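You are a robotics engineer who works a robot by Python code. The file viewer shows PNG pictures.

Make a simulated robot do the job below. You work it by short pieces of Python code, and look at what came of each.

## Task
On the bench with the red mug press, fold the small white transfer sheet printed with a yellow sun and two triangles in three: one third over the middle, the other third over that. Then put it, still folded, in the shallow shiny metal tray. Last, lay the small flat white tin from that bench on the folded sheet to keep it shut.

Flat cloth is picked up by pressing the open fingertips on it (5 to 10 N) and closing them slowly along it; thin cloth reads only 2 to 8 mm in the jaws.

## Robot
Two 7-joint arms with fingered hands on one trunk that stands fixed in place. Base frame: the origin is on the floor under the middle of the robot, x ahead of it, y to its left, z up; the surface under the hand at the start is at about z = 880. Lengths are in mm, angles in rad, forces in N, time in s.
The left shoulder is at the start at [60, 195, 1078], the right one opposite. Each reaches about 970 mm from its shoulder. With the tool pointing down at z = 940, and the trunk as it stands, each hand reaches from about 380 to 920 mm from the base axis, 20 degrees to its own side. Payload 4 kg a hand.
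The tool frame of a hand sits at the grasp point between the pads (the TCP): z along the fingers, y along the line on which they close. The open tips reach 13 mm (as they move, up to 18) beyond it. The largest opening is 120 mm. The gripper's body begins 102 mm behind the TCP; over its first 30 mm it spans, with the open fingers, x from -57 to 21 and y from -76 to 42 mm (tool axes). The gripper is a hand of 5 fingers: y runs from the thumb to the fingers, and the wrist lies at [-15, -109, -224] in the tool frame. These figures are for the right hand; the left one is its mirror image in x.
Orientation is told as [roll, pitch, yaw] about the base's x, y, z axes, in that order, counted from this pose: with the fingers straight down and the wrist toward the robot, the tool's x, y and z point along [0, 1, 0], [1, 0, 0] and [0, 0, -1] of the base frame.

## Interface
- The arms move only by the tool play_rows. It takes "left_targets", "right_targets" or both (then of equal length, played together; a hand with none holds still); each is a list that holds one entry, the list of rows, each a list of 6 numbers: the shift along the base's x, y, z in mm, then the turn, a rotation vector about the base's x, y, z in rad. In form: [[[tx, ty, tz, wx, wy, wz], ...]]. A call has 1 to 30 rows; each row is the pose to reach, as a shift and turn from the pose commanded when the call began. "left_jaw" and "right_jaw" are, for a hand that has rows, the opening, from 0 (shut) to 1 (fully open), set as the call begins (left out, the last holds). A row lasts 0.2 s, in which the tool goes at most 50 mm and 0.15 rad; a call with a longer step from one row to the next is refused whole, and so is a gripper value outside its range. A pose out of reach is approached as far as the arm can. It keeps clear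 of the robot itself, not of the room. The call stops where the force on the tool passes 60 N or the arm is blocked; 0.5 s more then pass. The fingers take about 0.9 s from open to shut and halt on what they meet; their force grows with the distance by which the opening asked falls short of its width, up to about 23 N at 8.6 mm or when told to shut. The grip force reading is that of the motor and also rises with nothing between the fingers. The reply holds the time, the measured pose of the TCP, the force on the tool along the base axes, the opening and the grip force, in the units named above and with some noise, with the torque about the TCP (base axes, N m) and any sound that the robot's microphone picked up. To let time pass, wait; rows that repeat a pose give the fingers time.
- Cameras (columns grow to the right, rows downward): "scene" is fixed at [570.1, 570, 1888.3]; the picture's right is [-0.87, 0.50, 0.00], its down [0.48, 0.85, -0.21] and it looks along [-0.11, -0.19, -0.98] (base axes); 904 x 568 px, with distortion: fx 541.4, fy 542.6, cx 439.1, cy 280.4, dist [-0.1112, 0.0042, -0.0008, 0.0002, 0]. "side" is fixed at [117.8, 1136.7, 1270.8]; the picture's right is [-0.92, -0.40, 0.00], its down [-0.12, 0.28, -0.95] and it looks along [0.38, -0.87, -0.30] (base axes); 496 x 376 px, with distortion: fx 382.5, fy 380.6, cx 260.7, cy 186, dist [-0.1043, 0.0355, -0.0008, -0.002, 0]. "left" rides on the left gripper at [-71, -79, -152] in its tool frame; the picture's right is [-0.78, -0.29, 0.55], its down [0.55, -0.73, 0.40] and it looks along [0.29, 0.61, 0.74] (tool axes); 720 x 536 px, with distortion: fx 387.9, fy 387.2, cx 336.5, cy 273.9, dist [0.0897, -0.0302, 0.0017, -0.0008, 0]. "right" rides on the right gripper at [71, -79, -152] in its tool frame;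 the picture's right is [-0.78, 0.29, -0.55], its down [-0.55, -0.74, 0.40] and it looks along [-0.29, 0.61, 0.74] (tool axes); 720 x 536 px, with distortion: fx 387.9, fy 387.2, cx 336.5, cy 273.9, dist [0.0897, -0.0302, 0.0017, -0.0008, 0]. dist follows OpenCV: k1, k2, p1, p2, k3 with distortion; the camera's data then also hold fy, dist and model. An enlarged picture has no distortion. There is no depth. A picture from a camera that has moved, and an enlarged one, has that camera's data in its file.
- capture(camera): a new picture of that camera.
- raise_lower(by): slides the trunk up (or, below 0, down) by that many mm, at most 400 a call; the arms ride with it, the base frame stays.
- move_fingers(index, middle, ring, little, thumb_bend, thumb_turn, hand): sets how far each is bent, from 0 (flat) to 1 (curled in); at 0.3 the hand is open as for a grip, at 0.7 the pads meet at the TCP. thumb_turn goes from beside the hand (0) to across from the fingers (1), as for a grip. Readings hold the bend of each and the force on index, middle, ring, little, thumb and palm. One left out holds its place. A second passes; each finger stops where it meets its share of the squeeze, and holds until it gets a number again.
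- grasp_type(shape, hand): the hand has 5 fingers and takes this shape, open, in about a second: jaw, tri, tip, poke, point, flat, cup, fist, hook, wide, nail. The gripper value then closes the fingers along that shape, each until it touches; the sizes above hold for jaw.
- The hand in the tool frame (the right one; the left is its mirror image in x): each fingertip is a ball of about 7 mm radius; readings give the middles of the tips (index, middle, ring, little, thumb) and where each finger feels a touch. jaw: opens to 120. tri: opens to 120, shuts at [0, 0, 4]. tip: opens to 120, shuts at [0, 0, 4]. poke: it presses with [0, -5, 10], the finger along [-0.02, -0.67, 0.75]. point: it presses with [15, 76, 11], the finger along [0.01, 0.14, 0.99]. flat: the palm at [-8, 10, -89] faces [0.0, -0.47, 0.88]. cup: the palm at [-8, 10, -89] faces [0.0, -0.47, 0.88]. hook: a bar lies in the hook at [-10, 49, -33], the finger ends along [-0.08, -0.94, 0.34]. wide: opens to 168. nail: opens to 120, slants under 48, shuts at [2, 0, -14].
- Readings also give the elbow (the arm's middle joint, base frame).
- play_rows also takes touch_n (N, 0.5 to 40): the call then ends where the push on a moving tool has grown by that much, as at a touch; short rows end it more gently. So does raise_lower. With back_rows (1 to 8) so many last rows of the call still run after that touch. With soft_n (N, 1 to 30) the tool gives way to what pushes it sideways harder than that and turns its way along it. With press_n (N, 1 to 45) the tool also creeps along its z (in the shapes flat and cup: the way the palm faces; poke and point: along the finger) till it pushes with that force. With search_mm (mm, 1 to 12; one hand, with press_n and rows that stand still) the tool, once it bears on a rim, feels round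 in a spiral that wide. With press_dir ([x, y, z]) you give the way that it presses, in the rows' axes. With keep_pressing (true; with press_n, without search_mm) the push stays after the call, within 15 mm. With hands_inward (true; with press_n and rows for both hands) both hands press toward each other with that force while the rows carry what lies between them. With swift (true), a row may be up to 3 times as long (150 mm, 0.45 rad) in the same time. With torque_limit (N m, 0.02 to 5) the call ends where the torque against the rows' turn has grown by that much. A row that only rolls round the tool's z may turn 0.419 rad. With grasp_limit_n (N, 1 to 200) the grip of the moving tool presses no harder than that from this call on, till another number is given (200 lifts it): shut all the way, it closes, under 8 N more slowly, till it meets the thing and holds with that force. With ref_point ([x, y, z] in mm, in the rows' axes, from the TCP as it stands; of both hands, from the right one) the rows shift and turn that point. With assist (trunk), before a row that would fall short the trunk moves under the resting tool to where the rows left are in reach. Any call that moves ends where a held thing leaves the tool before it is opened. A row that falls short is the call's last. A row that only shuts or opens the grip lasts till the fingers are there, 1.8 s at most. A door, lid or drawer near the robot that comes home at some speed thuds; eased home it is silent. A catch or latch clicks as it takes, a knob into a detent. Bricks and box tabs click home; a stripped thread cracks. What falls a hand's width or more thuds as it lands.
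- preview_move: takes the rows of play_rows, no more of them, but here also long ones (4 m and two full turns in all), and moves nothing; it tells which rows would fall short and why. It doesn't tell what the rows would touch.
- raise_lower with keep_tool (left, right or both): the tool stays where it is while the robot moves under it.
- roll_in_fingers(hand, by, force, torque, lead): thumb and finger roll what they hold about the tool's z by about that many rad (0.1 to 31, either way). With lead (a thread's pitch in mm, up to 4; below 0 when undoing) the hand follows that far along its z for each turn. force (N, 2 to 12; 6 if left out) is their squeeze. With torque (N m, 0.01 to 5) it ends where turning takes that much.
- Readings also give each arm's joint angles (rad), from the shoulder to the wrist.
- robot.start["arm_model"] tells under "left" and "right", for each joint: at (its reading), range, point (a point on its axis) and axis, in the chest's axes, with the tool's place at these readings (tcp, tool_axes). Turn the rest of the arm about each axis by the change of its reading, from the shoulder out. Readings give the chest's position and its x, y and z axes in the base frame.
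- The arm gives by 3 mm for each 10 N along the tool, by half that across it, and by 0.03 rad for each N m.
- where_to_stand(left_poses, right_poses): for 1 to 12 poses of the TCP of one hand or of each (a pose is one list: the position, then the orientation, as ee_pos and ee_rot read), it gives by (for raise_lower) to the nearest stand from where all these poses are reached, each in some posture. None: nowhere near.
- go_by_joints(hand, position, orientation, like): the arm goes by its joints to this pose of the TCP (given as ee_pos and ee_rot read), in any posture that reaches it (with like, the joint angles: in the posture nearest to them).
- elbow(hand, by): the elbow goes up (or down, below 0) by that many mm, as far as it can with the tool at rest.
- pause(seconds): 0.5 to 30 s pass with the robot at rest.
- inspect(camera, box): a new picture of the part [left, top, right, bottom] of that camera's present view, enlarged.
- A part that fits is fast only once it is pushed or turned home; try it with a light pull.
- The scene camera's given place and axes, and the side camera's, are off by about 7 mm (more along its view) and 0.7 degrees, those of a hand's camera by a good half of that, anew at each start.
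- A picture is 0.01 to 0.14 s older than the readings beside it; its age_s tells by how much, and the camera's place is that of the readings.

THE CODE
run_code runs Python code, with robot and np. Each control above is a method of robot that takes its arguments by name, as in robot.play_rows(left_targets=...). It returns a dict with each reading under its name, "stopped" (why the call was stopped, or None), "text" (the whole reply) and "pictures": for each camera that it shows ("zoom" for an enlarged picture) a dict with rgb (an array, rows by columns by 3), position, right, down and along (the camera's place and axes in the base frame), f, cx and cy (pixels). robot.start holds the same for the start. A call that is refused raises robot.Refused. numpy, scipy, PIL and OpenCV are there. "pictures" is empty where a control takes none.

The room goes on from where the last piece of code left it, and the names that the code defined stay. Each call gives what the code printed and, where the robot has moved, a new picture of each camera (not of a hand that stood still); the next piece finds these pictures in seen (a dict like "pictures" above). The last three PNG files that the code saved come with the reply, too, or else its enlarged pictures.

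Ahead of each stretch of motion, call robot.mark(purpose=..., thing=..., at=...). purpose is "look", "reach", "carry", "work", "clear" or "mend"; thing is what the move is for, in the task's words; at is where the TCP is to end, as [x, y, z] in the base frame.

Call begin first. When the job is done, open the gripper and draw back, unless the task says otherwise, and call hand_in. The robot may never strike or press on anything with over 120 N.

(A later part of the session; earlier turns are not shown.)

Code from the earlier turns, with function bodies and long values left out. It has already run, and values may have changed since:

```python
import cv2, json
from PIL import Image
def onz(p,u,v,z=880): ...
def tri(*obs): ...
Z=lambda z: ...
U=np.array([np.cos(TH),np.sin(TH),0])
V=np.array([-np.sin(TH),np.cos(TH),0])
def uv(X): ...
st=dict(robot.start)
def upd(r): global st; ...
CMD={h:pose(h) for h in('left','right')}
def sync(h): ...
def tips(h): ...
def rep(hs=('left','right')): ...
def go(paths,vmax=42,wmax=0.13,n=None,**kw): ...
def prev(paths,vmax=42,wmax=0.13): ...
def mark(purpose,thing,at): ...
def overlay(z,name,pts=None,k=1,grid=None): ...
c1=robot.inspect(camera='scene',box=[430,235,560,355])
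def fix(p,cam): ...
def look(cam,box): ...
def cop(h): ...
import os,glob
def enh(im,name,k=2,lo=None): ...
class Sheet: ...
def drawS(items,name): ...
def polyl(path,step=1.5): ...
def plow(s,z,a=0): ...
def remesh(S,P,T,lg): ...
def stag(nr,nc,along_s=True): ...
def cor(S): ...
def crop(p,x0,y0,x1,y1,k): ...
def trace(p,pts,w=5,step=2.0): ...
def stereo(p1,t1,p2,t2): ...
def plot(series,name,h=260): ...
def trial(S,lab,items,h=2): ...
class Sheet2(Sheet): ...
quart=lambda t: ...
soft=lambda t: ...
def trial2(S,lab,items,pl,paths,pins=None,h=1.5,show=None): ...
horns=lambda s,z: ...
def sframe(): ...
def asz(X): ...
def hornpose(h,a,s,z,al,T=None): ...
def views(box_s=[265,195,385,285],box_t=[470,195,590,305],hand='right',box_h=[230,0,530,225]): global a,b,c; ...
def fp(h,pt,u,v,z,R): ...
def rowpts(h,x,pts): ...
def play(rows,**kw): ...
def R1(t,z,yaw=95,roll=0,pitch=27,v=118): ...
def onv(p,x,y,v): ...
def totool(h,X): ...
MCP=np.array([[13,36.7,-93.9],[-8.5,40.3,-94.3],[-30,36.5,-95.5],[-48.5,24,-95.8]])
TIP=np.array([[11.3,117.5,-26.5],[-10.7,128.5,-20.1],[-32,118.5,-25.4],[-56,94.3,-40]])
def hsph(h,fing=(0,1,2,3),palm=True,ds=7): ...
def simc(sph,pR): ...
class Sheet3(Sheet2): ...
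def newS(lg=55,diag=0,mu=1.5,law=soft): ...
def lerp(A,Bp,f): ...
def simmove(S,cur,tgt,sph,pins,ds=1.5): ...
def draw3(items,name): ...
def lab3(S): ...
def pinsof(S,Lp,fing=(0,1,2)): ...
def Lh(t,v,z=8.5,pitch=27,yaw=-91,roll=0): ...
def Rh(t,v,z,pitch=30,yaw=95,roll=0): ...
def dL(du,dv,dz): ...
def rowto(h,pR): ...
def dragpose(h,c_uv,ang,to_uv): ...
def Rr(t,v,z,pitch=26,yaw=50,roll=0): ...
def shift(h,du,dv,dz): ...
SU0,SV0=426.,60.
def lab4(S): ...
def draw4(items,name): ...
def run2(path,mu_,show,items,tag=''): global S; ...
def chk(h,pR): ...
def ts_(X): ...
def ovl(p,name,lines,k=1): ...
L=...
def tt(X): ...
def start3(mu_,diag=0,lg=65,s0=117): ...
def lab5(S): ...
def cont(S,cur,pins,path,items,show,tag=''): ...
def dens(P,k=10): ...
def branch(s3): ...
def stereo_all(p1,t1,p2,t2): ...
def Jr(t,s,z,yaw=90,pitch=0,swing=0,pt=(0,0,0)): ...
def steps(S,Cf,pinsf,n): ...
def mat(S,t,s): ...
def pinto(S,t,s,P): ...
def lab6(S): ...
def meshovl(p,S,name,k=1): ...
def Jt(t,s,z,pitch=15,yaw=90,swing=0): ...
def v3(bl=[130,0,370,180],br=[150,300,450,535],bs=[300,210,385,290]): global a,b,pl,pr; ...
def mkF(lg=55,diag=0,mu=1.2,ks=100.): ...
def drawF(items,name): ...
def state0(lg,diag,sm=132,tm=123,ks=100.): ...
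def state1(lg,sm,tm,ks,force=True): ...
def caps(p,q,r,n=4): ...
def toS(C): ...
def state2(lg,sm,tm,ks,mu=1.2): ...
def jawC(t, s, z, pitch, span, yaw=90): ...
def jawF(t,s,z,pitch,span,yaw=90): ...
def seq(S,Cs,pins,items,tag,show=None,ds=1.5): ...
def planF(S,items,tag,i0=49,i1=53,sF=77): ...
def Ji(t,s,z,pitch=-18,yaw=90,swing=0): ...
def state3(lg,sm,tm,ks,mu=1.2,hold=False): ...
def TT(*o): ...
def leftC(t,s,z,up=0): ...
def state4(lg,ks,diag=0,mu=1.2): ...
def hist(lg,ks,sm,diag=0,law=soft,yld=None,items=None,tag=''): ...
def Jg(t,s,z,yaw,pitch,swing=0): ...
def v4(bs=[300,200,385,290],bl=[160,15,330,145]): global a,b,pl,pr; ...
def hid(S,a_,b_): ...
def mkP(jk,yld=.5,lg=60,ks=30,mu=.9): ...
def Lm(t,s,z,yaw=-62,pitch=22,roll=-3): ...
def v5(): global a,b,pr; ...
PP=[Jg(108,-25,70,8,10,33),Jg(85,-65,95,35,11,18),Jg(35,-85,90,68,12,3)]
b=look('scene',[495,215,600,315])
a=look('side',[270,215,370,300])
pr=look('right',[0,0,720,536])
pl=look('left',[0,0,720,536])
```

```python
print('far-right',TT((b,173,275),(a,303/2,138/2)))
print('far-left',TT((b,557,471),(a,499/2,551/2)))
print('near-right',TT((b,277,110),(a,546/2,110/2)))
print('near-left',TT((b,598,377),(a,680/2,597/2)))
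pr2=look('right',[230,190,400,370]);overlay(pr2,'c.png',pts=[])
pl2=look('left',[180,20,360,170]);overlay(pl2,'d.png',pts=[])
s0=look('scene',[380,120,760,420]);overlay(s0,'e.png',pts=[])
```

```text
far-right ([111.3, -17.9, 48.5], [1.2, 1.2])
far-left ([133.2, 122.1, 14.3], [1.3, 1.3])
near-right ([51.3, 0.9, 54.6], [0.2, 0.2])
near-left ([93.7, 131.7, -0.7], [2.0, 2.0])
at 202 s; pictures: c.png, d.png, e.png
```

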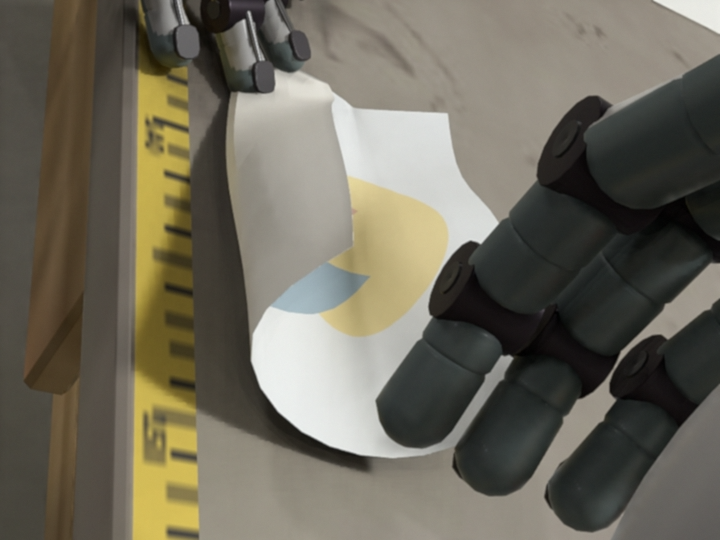

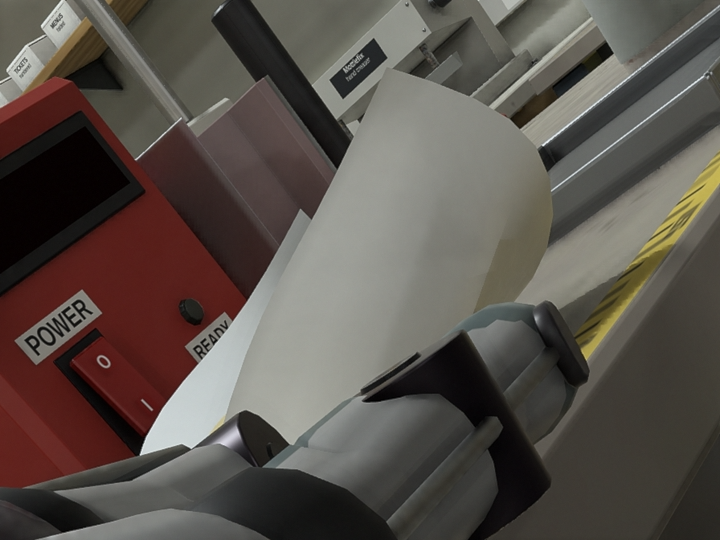

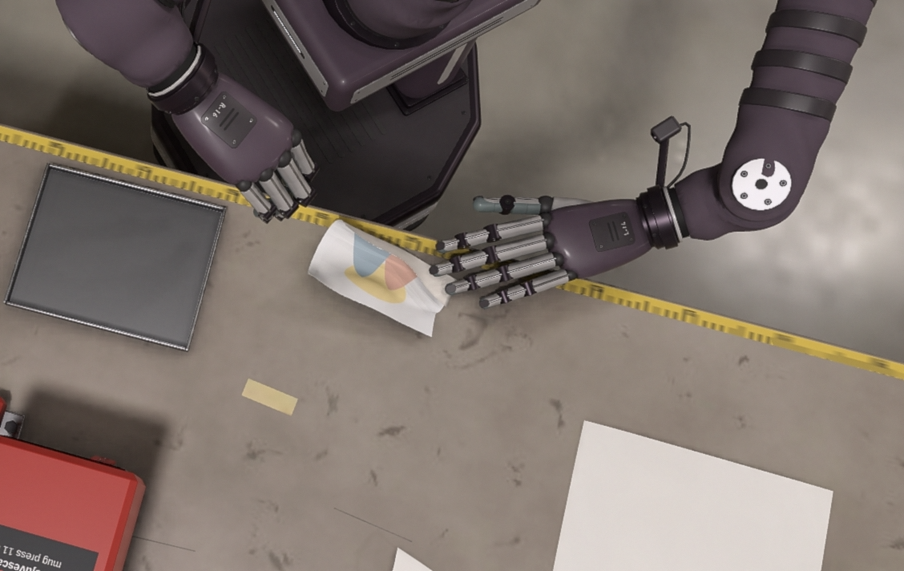

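```python
p0=robot.start['pictures']['scene']
print(p0.keys())
im=p0['rgb'][200:330,480:620]
Image.fromarray(cv2.resize(im,None,fx=6,fy=6,interpolation=cv2.INTER_CUBIC)).save('e.png')
a2=look('side',[312,255,372,295]);overlay(a2,'a.png',k=2,pts=[])
b2=look('scene',[545,245,590,305]);overlay(b2,'b.png',k=1.5,pts=[])
print(L)
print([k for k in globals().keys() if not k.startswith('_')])
```

```text
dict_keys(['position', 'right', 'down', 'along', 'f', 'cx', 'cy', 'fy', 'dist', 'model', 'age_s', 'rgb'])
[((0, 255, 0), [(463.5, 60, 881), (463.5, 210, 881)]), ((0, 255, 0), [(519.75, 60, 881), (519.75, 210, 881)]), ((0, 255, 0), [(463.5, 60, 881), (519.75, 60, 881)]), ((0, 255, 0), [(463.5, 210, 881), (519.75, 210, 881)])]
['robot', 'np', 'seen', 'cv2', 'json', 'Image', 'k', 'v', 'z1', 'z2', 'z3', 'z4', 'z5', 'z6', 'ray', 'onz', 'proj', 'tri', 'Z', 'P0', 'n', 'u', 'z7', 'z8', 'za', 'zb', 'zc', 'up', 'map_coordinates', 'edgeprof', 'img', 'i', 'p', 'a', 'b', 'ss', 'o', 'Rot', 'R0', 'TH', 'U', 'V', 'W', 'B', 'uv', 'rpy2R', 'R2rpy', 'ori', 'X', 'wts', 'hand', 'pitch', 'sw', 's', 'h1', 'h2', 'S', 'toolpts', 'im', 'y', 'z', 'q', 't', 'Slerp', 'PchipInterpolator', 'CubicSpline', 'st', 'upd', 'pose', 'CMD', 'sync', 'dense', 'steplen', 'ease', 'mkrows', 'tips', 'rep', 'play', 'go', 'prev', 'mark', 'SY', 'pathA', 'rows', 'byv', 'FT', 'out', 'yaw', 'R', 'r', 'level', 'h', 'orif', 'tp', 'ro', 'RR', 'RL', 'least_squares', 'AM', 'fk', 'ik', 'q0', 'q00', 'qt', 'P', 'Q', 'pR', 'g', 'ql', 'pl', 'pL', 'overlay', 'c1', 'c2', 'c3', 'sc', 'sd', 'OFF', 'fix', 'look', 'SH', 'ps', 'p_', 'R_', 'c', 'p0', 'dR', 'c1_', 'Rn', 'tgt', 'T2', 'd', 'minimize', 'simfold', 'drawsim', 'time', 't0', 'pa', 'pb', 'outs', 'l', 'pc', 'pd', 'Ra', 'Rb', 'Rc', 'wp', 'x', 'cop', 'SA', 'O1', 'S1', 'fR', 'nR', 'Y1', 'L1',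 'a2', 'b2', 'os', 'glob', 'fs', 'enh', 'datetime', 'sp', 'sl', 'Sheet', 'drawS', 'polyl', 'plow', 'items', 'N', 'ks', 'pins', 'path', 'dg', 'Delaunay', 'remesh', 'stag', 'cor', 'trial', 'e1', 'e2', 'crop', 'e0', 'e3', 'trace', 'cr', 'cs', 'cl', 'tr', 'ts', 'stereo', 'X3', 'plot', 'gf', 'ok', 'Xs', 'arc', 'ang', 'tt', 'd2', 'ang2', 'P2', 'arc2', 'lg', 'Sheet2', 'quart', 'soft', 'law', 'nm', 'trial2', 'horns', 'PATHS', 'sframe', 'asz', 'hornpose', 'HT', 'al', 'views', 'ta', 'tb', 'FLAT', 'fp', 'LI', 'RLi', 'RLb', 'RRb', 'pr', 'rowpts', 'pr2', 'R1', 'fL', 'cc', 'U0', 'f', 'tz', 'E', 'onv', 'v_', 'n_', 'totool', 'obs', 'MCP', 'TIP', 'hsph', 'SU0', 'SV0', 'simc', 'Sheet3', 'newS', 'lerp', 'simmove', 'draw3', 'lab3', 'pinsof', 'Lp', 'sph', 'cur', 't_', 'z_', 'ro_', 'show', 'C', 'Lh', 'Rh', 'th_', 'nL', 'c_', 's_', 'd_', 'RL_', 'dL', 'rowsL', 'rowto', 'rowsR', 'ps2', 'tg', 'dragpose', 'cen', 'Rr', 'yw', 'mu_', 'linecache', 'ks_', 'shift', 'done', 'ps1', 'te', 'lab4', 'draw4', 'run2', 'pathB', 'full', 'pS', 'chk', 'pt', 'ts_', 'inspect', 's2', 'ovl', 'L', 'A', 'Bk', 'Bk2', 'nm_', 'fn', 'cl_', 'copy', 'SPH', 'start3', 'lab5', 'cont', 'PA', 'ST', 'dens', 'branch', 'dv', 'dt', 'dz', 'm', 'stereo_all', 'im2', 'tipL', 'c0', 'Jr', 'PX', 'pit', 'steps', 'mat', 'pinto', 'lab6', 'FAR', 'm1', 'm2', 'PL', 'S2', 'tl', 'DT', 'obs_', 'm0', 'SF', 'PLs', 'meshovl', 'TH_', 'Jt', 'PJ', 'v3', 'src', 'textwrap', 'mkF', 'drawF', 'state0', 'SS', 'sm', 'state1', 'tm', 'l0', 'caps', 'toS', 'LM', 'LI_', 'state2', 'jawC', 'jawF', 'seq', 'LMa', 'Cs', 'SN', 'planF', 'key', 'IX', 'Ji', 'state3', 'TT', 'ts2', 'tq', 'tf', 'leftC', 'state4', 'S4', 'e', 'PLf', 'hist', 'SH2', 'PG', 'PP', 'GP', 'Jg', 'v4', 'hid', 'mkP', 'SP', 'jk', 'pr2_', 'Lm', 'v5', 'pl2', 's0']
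at 202 s; pictures: e.png, a.png, b.png
```

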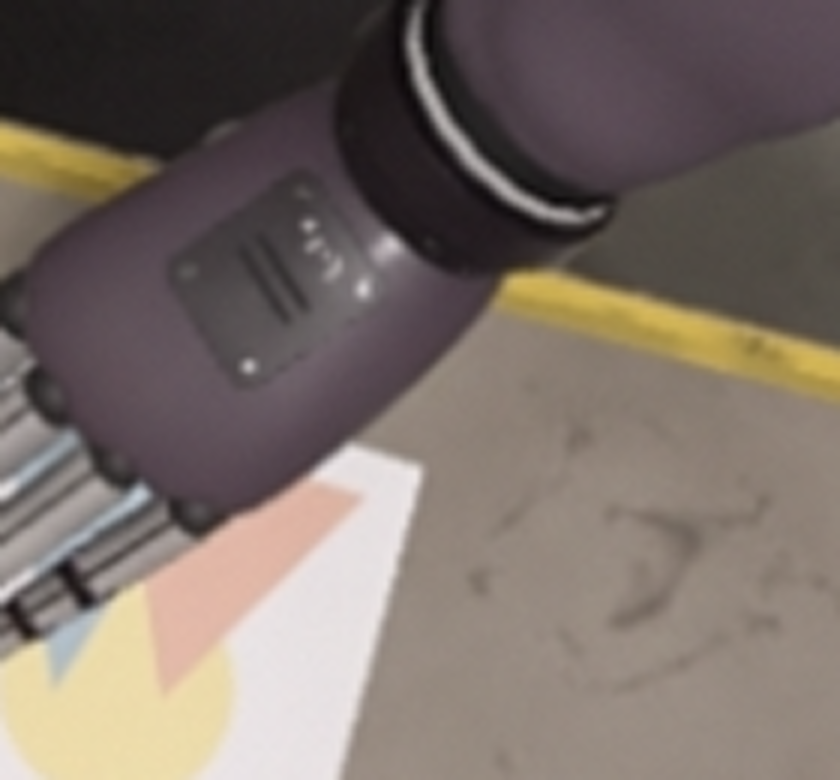

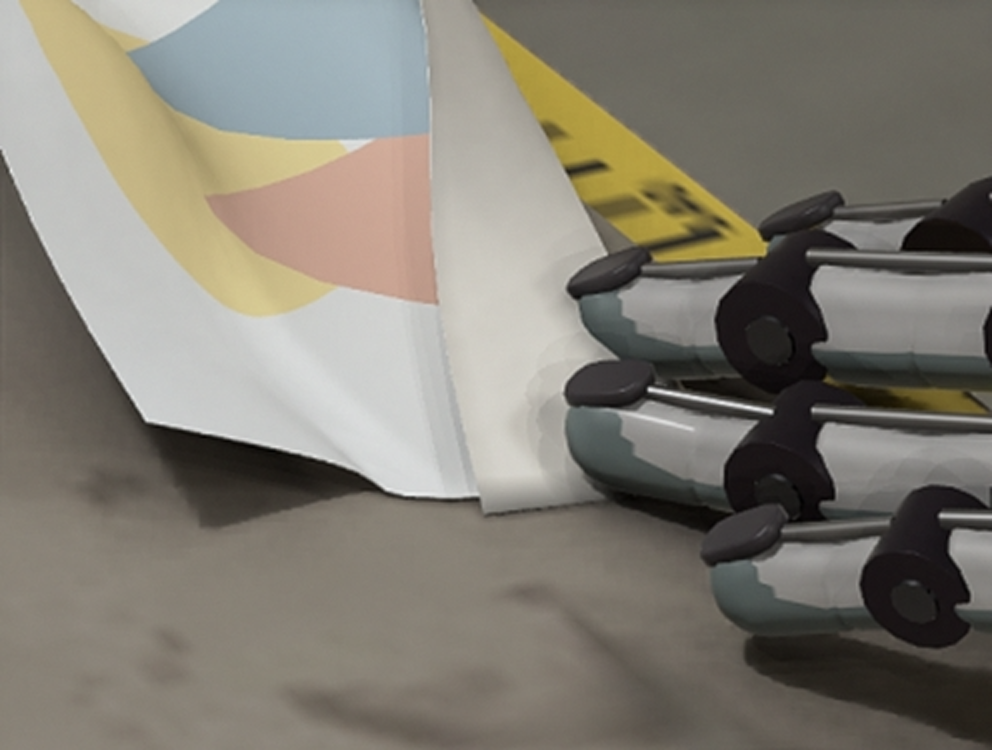

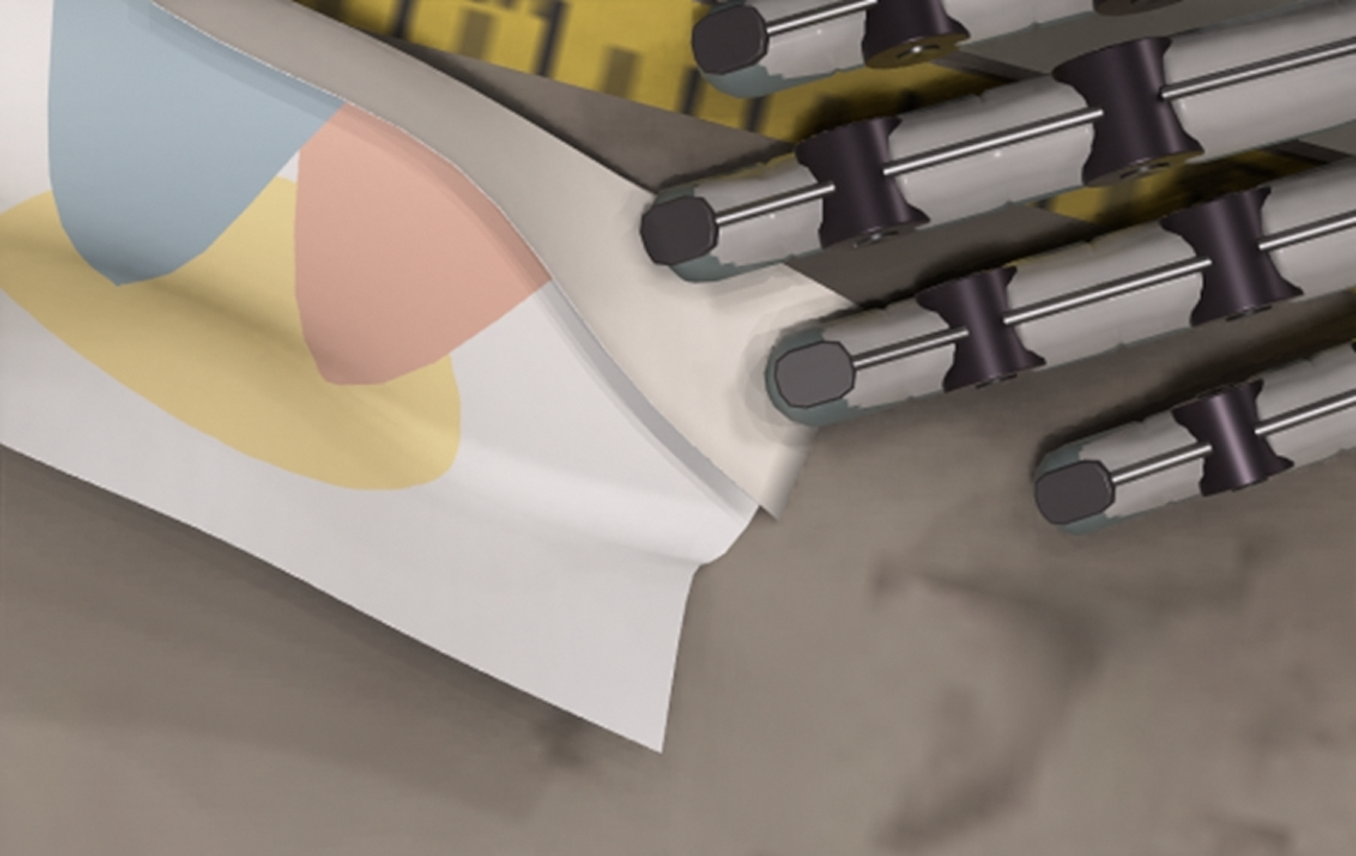

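```python
ims=[];names=[]
for k_,v__ in list(globals().items()):
    try:
        p__=v__
        if isinstance(p__,dict) and 'pictures' in p__ and 'zoom' in p__['pictures']: p__=p__['pictures']['zoom']
        if isinstance(p__,dict) and 'rgb' in p__:
            im_=cv2.resize(p__['rgb'],(300,200)).copy();cv2.putText(im_,k_,(5,20),cv2.FONT_HERSHEY_SIMPLEX,.7,(0,255,0),2);ims.append(im_);names.append(k_)
    except Exception as e: pass
print(names)
while len(ims)%6: ims.append(np.zeros((200,300,3),np.uint8))
Image.fromarray(np.concatenate([np.concatenate(ims[i:i+6],1) for i in range(0,len(ims),6)],0)).save('e.png')
print(sorted(glob.glob('*.png')))
```

```text
['z1', 'z2', 'z3', 'z4', 'z5', 'z6', 'z7', 'z8', 'za', 'zb', 'zc', 'p', 'a', 'b', 's', 'h1', 'h2', 'pl', 'c1', 'c2', 'c3', 'sc', 'sd', 'ps', 'c', 'p0', 'a2', 'b2', 'e1', 'e2', 'e0', 'e3', 'cr', 'cs', 'cl', 'pr', 'pr2', 'ps2', 'ps1', 'full', 'pS', 's2', 'pr2_', 'pl2', 's0']
['a.png', 'b.png', 'c.png', 'd.png', 'e.png', 'prof.png']
at 202 s; pictures: e.png
```

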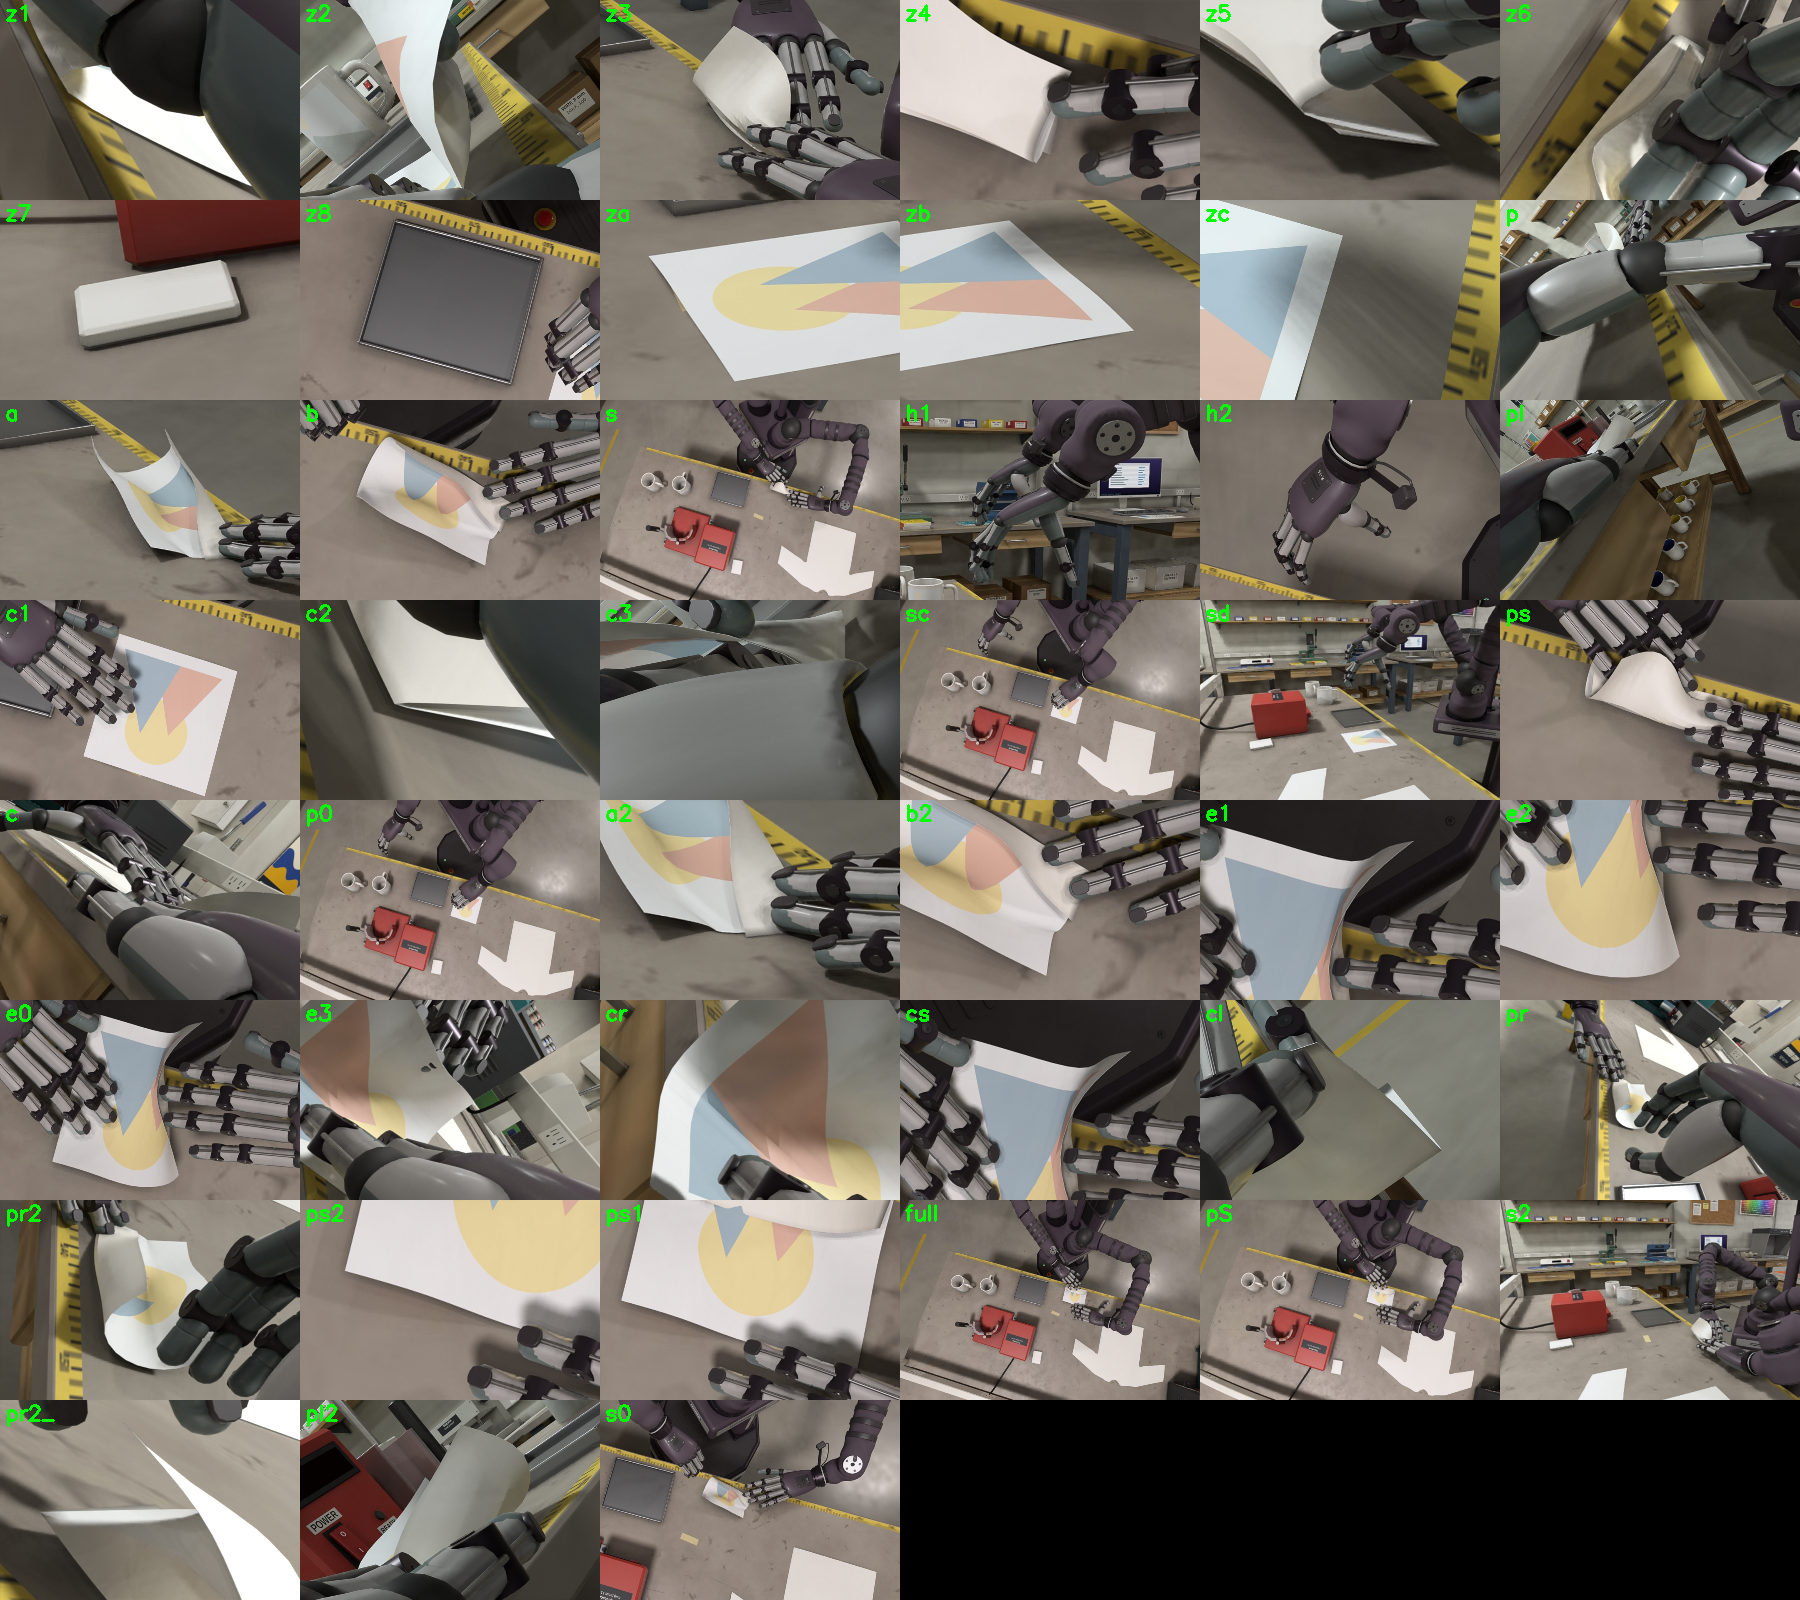

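```python
def rect(p,u0,u1,v0,v1,z=881,k=5):
    us=np.arange(u0,u1,1/k);vs=np.arange(v0,v1,1/k)
    G=us[:,None,None]*U+vs[None,:,None]*V+np.array([0,0,z])
    D=G-np.array(p['position'])
    x=D@np.array(p['right'])/(D@np.array(p['along']))*p['f']+p['cx'];y=D@np.array(p['down'])/(D@np.array(p['along']))*p['f']+p['cy']
    return cv2.remap(p['rgb'],x.astype(np.float32),y.astype(np.float32),cv2.INTER_CUBIC)
c1p=fix(Z(c1),'scene') if 'pictures' in c1 else c1
print(uv(onz(c1p,c1p['rgb'].shape[1]*.55,c1p['rgb'].shape[0]*.55)))
i1=rect(c1p,480,700,-30,170,k=4);i2=rect(b,426,646,20,220,k=4)
Image.fromarray(np.concatenate([i1,i2],1)).save('e.png')
```

```text
[594.5  72.6 880. ]
at 202 s; pictures: e.png
```

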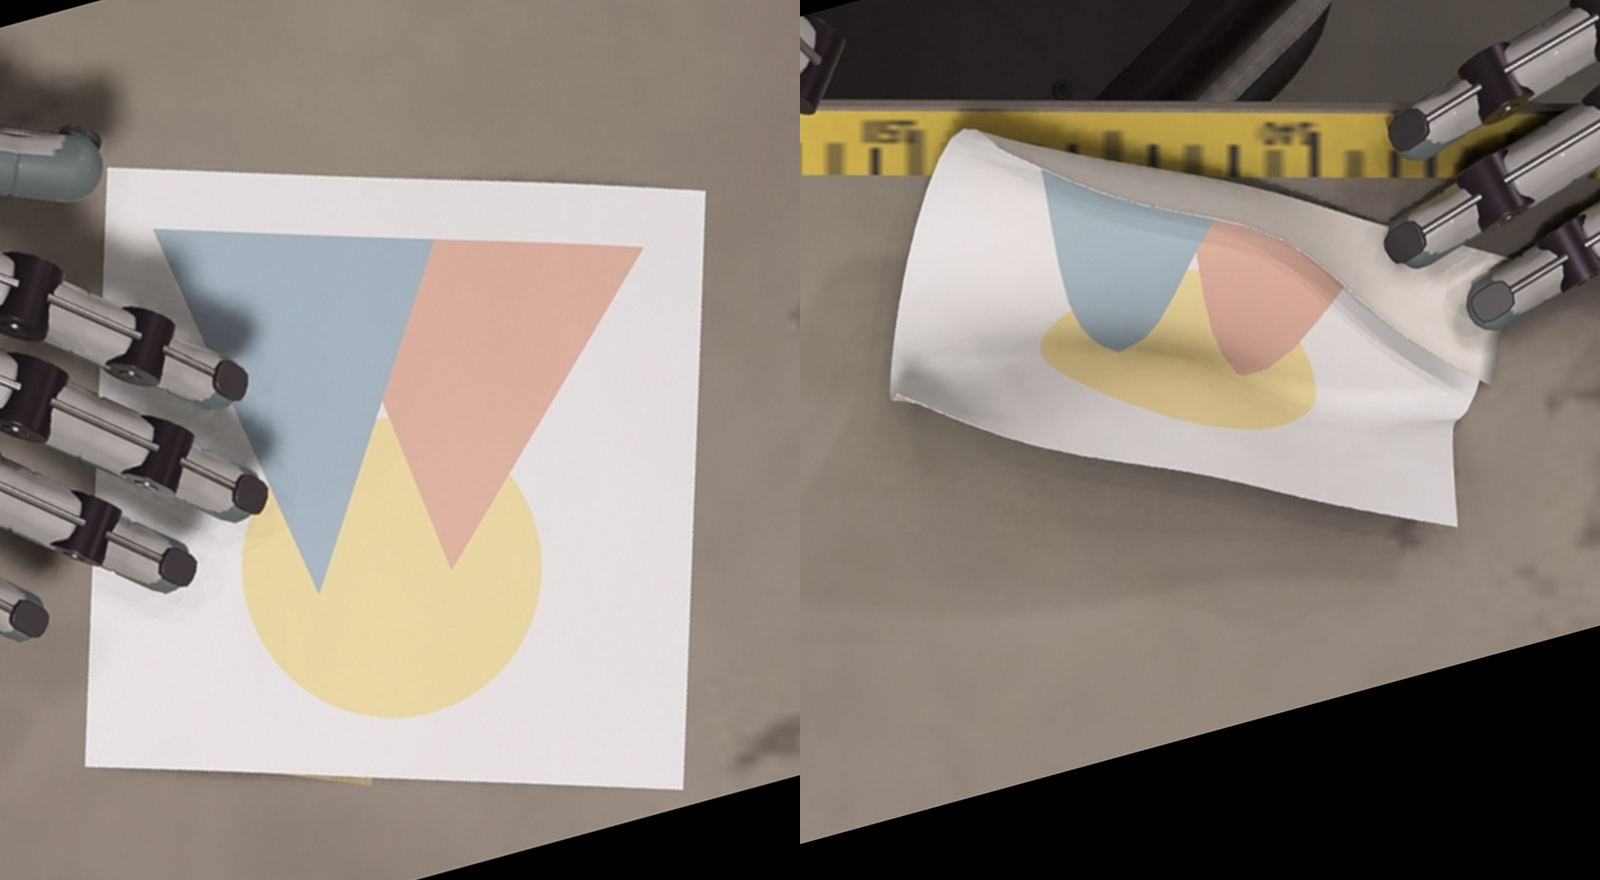

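```python
e1b=np.array([(285,115),(317,147),(350,172),(390,192),(433,213),(480,243),(513,287),(545,332),(575,361)])
e1a=dens(np.array([(546,110),(560,155),(580,210),(600,240),(625,275),(645,315),(650,360),(652,402),(655,490),(665,545),(680,597)])/2)
stereo_all(b,e1b,a,e1a)
print()
e2b=np.array([(200,292),(240,320),(290,347),(350,372),(410,402),(470,432),(520,455)])
e2a=dens(np.array([(303,138),(310,175),(322,220),(345,265),(372,310),(400,355),(430,430),(465,495),(499,551)])/2)
stereo_all(b,e2b,a,e2a)
print('blue apex',TT((b,345,285),(a,490/2,353/2)),'red apex',TT((b,437,326),(a,532/2,434/2)),'gap',TT((b,413,243),(a,612/2,402/2)))
print('sun/blue right',TT((b,316,247),(a,497/2,349/2)),'sun/red left',TT((b,473,310),(a,592/2,483/2)))
```

```text
[285 115] [[17.9, 10.5, -47.5]]
[317 147] [[25.7, 24.6, -49.8]]
[350 172] [[34.3, 37.4, -41.9]]
[390 192] [[70.3, 42.0, 59.5], [45.2, 50.3, -18.5]]
[433 213] [[69.9, 58.3, 48.0], [55.8, 63.7, 3.8]]
[480 243] [[77.2, 74.5, 52.9], [67.0, 79.1, 20.2]]
[513 287] [[75.3, 94.9, 8.2]]
[545 332] []
[575 361] []

[200 292] []
[240 320] []
[290 347] [[129.7, 22.5, 63.7], [125.1, 24.0, 46.0]]
[350 372] [[126.1, 45.4, 38.7]]
[410 402] [[130.9, 66.2, 39.6]]
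[470 432] [[134.1, 88.0, 34.1]]
[520 455] [[135.3, 106.6, 26.3]]
blue apex ([89.2, 40.4, 12.6], [1.6, 1.6]) red apex ([95.2, 73.2, 9.4], [0.4, 0.4]) gap ([66.6, 60.1, 4.8], [1.6, 1.6])
sun/blue right ([78.3, 28.0, 5.8], [0.2, 0.2]) sun/red left ([84.7, 84.6, 0.6], [0.3, 0.3])
at 202 s; pictures: none, as the robot has not moved
```

```python
SO=np.array([32.,-13.]);PSI=80.2
def Sx(tp,sp):
    c,s_=np.cos(np.radians(PSI)),np.sin(np.radians(PSI))
    return SO+sp*np.array([c,s_])+tp*np.array([s_,-c])
def Sp(X):  # (t,s,z)->(t',s',z)
    c,s_=np.cos(np.radians(PSI)),np.sin(np.radians(PSI));d=np.array(X[:2])-SO
    return np.round([d@[s_,-c],d@[c,s_],X[2]],1)
def RH(tp,sp,z,pitch=24,yaw=72,roll=0):
    t,s_=Sx(tp,sp);return Rh(t,SV0+s_,z-.5,pitch,yaw,roll)
FLT=np.r_[TIP,[[47,48,-57]]]
def chkS(h,pR,P=None):
    m=np.array([-1,1,1]) if h=='left' else np.ones(3)
    P=np.r_[(TIP*m if P is None else P),MCP[[0,3]]*m,np.array([[71,-79,-152],[-15,-109,-224]])*m]
    return [Sp(ts_(uv(pR[0]+pR[1]@x))).astype(int).tolist() for x in P]
print('left tips',[Sp(ts_(x)).tolist() for x in tips('left')]); print(st['left_fingertips'])
A_=RH(-14,45,40);print(chkS('right',A_))
for q in [RH(12,45,36),RH(22,44,20,24,66,-3),RH(26,42,6.5,24,51,-7),RH(22,42,6.5,24,45,-7)]:
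    print(chkS('right',q))
sync('right')
prev({'right':[RH(-22,35,75,20,70),A_,RH(12,45,36),RH(22,44,20,24,66,-3),RH(26,42,6.5,24,51,-7),RH(22,42,6.5,24,43,-7)]})
print(chkS('right',CMD['right']))
```

```text
left tips [[-17.9, 125.7, 10.5], [8.3, 130.4, 7.8], [19.9, 153.1, 7.9], [20.4, 188.8, 10.8], [-74.1, 144.8, 21.1]]
[[-12.3, 117.5, -25.7], [11.4, 128.1, -19.4], [34.4, 118.7, -24.8], [56.5, 94.6, -39.5], [-45.5, 75.6, -53.8]]
[[-76, 81, 37], [-53, 90, 35], [-33, 76, 36], [-14, 45, 40], [-92, -18, 65], [-33, -39, 62], [-168, -138, 71], [-91, -207, 125]]
[[-50, 81, 33], [-27, 90, 31], [-7, 76, 32], [12, 45, 36], [-66, -19, 61], [-7, -39, 58], [-142, -138, 67], [-65, -207, 121]]
[[-36, 86, 20], [-12, 93, 18], [5, 77, 17], [22, 44, 20], [-61, -11, 49], [-5, -38, 42], [-149, -122, 58], [-77, -199, 107]]
[[-19, 98, 11], [5, 98, 7], [18, 78, 6], [26, 42, 6], [-67, 8, 40], [-20, -31, 29], [-180, -76, 53], [-127, -170, 96]]
[[-17, 102, 11], [7, 100, 7], [18, 78, 6], [22, 42, 6], [-74, 18, 40], [-32, -26, 29], [-195, -54, 53], [-152, -153, 96]]
12 every row is in reach
right fingertips at the last pose, as now bent (base frame): [[211.0, 356.0, 823.0], [228.0, 356.0, 821.0], [246.0, 354.0, 824.0], [261.0, 349.0, 837.0], [214.0, 317.0, 807.0]]
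[[30, 40, 147], [54, 47, 142], [73, 32, 144], [91, 1, 152], [12, -51, 196], [70, -75, 192], [-67, -162, 232], [11, -224, 291]]
at 202 s; pictures: scene, side
```

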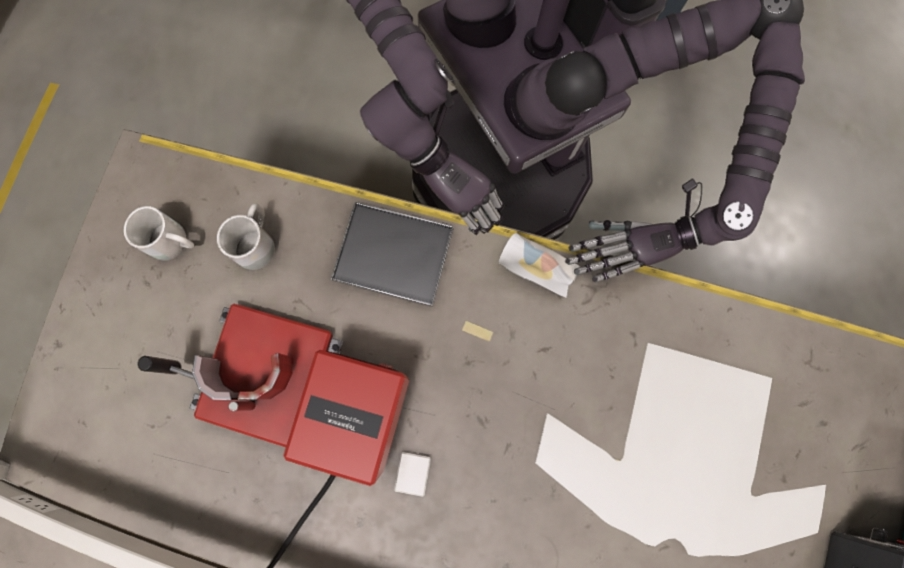

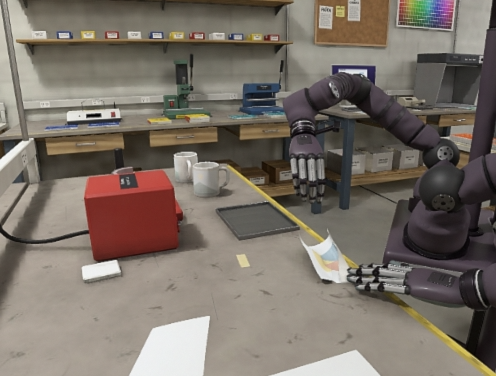

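```python
sA=look('scene',[440,60,640,200]);sB=look('side',[360,180,496,300])
overlay(sA,'b.png',pts=[]);overlay(sB,'a.png',k=2,pts=[])
print({k:v for k,v in st.items() if 'chest' in k or 'trunk' in k})
```

```text
{'trunk travel left (down, up)': [-420.0, 170.0], 'chest position': [-0.9, 0.4, 998.2], 'chest axes': [[1.0, 0.0, 0.0], [0.0, 1.0, -0.0011], [0.0, 0.0011, 1.0]]}
at 202 s; pictures: b.png, a.png
```

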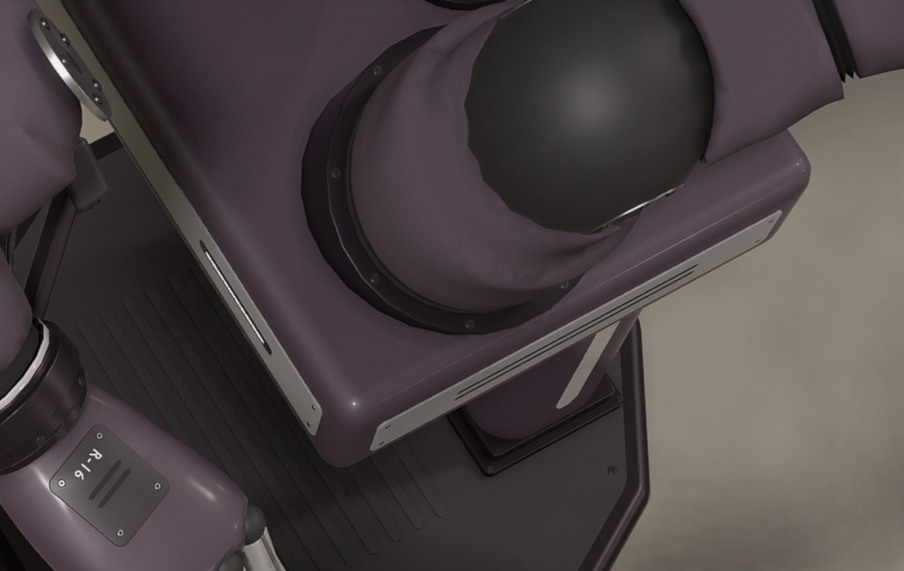

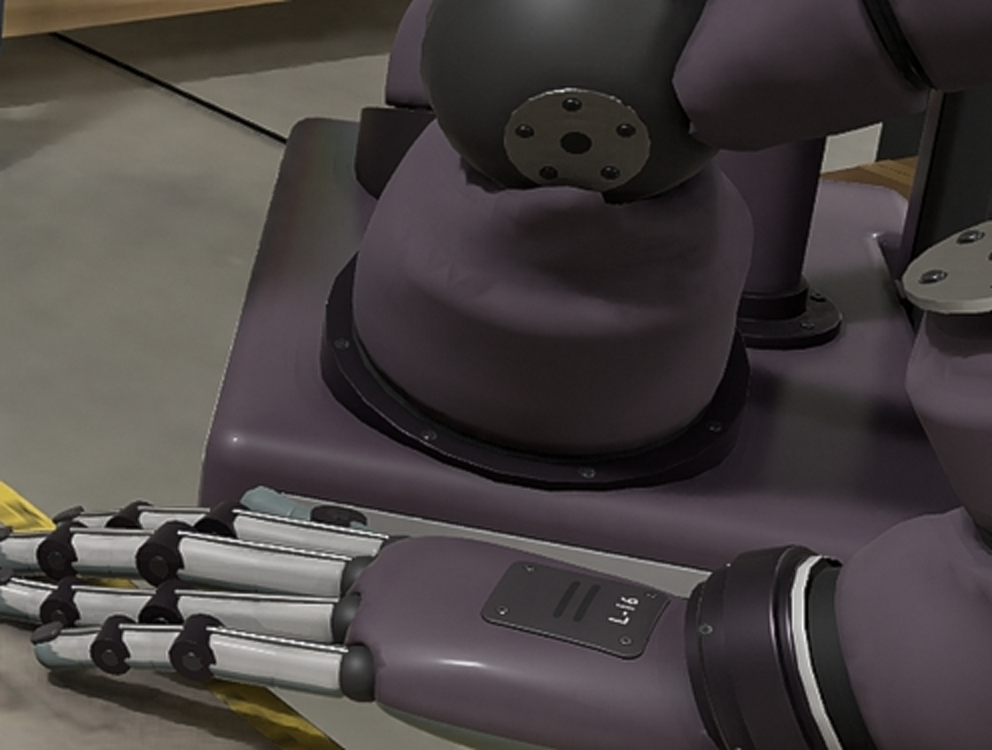

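```python
X,e=tri((sA,354,404),(sB,234/2,440/2));print(X,uv(X),e)
X,e=tri((sA,470,323),(sB,588/2,472/2));print(X,uv(X),e)
for q in [RH(-14,45,40),RH(26,42,6.5,24,51,-7),RH(22,42,6.5,24,45,-7)]:
    print(np.round(q[0]+q[1]@[71,-79,-152]),np.round(q[0]+q[1]@[-15,-109,-224]))
```

```text
[169.3 212.1 816.9] [269.6  30.3 816.9] [0.8, 0.8]
[ 56.1 192.7 808.9] [176.   96.6 808.9] [26.7, 26.7]
[233. 146. 952.] [ 335.  135. 1005.]
[187. 191. 934.] [285. 144. 976.]
[162. 200. 934.] [254. 144. 976.]
at 202 s; pictures: none, as the robot has not moved
```

```python
mark('mend','transfer sheet, first third',RH(-14,45,40)[0])
upd(robot.grasp_type(shape='flat',hand='right'))
go({'right':[RH(-14,36,85,20,71),RH(-15,45,40)]},vmax=38)
rep()
def v6():
    global a,b,pr,pl
    b=look('scene',[495,215,600,305]);a=look('side',[275,215,370,295]);pr=look('right',[330,0,640,230]);pl=look('left',[160,10,400,190])
    im=rect(b,426,600,20,230,k=4.5).copy()
    for tp in (0,37.5,56.25):
        P=np.array([Sx(tp,0),Sx(tp,150)]);cv2.polylines(im,[np.round(np.c_[(P[:,1]+40),P[:,0]]*4.5).astype(np.int32)],False,(0,255,0),1,cv2.LINE_AA)
    Image.fromarray(im).save('b.png');overlay(a,'a.png',k=2,pts=[])
    Image.fromarray(np.concatenate([pl['rgb'][:536],pr['rgb'][:536]],1)).save('c.png')
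v6()
```

```text
t 205.7 stopped None
left uvz [423.8 263.3 817.5] rot [-0.05, -0.405, -0.275] F [-0.2 -1.6  8.4] open 114.3 ff [0.0, 0.3, 0.0, 0.0, 0.0, 0.0]
   tips [[461.9, 172.7, 888.0], [487.9, 173.5, 885.9], [502.7, 193.1, 886.1], [510.2, 228.5, 888.4], [409.6, 201.0, 898.8]]
right uvz [375.4  42.9 843. ] rot [-0.003, -0.422, 2.043] F [-0.3  0.4  0.4] open 0.1 ff [0.0, 0.1, 0.1, 0.0, 0.0, 0.1]
   tips [[393.1, 138.0, 914.4], [418.7, 143.4, 912.6], [437.2, 126.3, 914.8], [449.9, 92.1, 918.1], [346.7, 101.9, 922.4]]
at 206 s; pictures: scene, right, side, b.png, a.png, c.png
```

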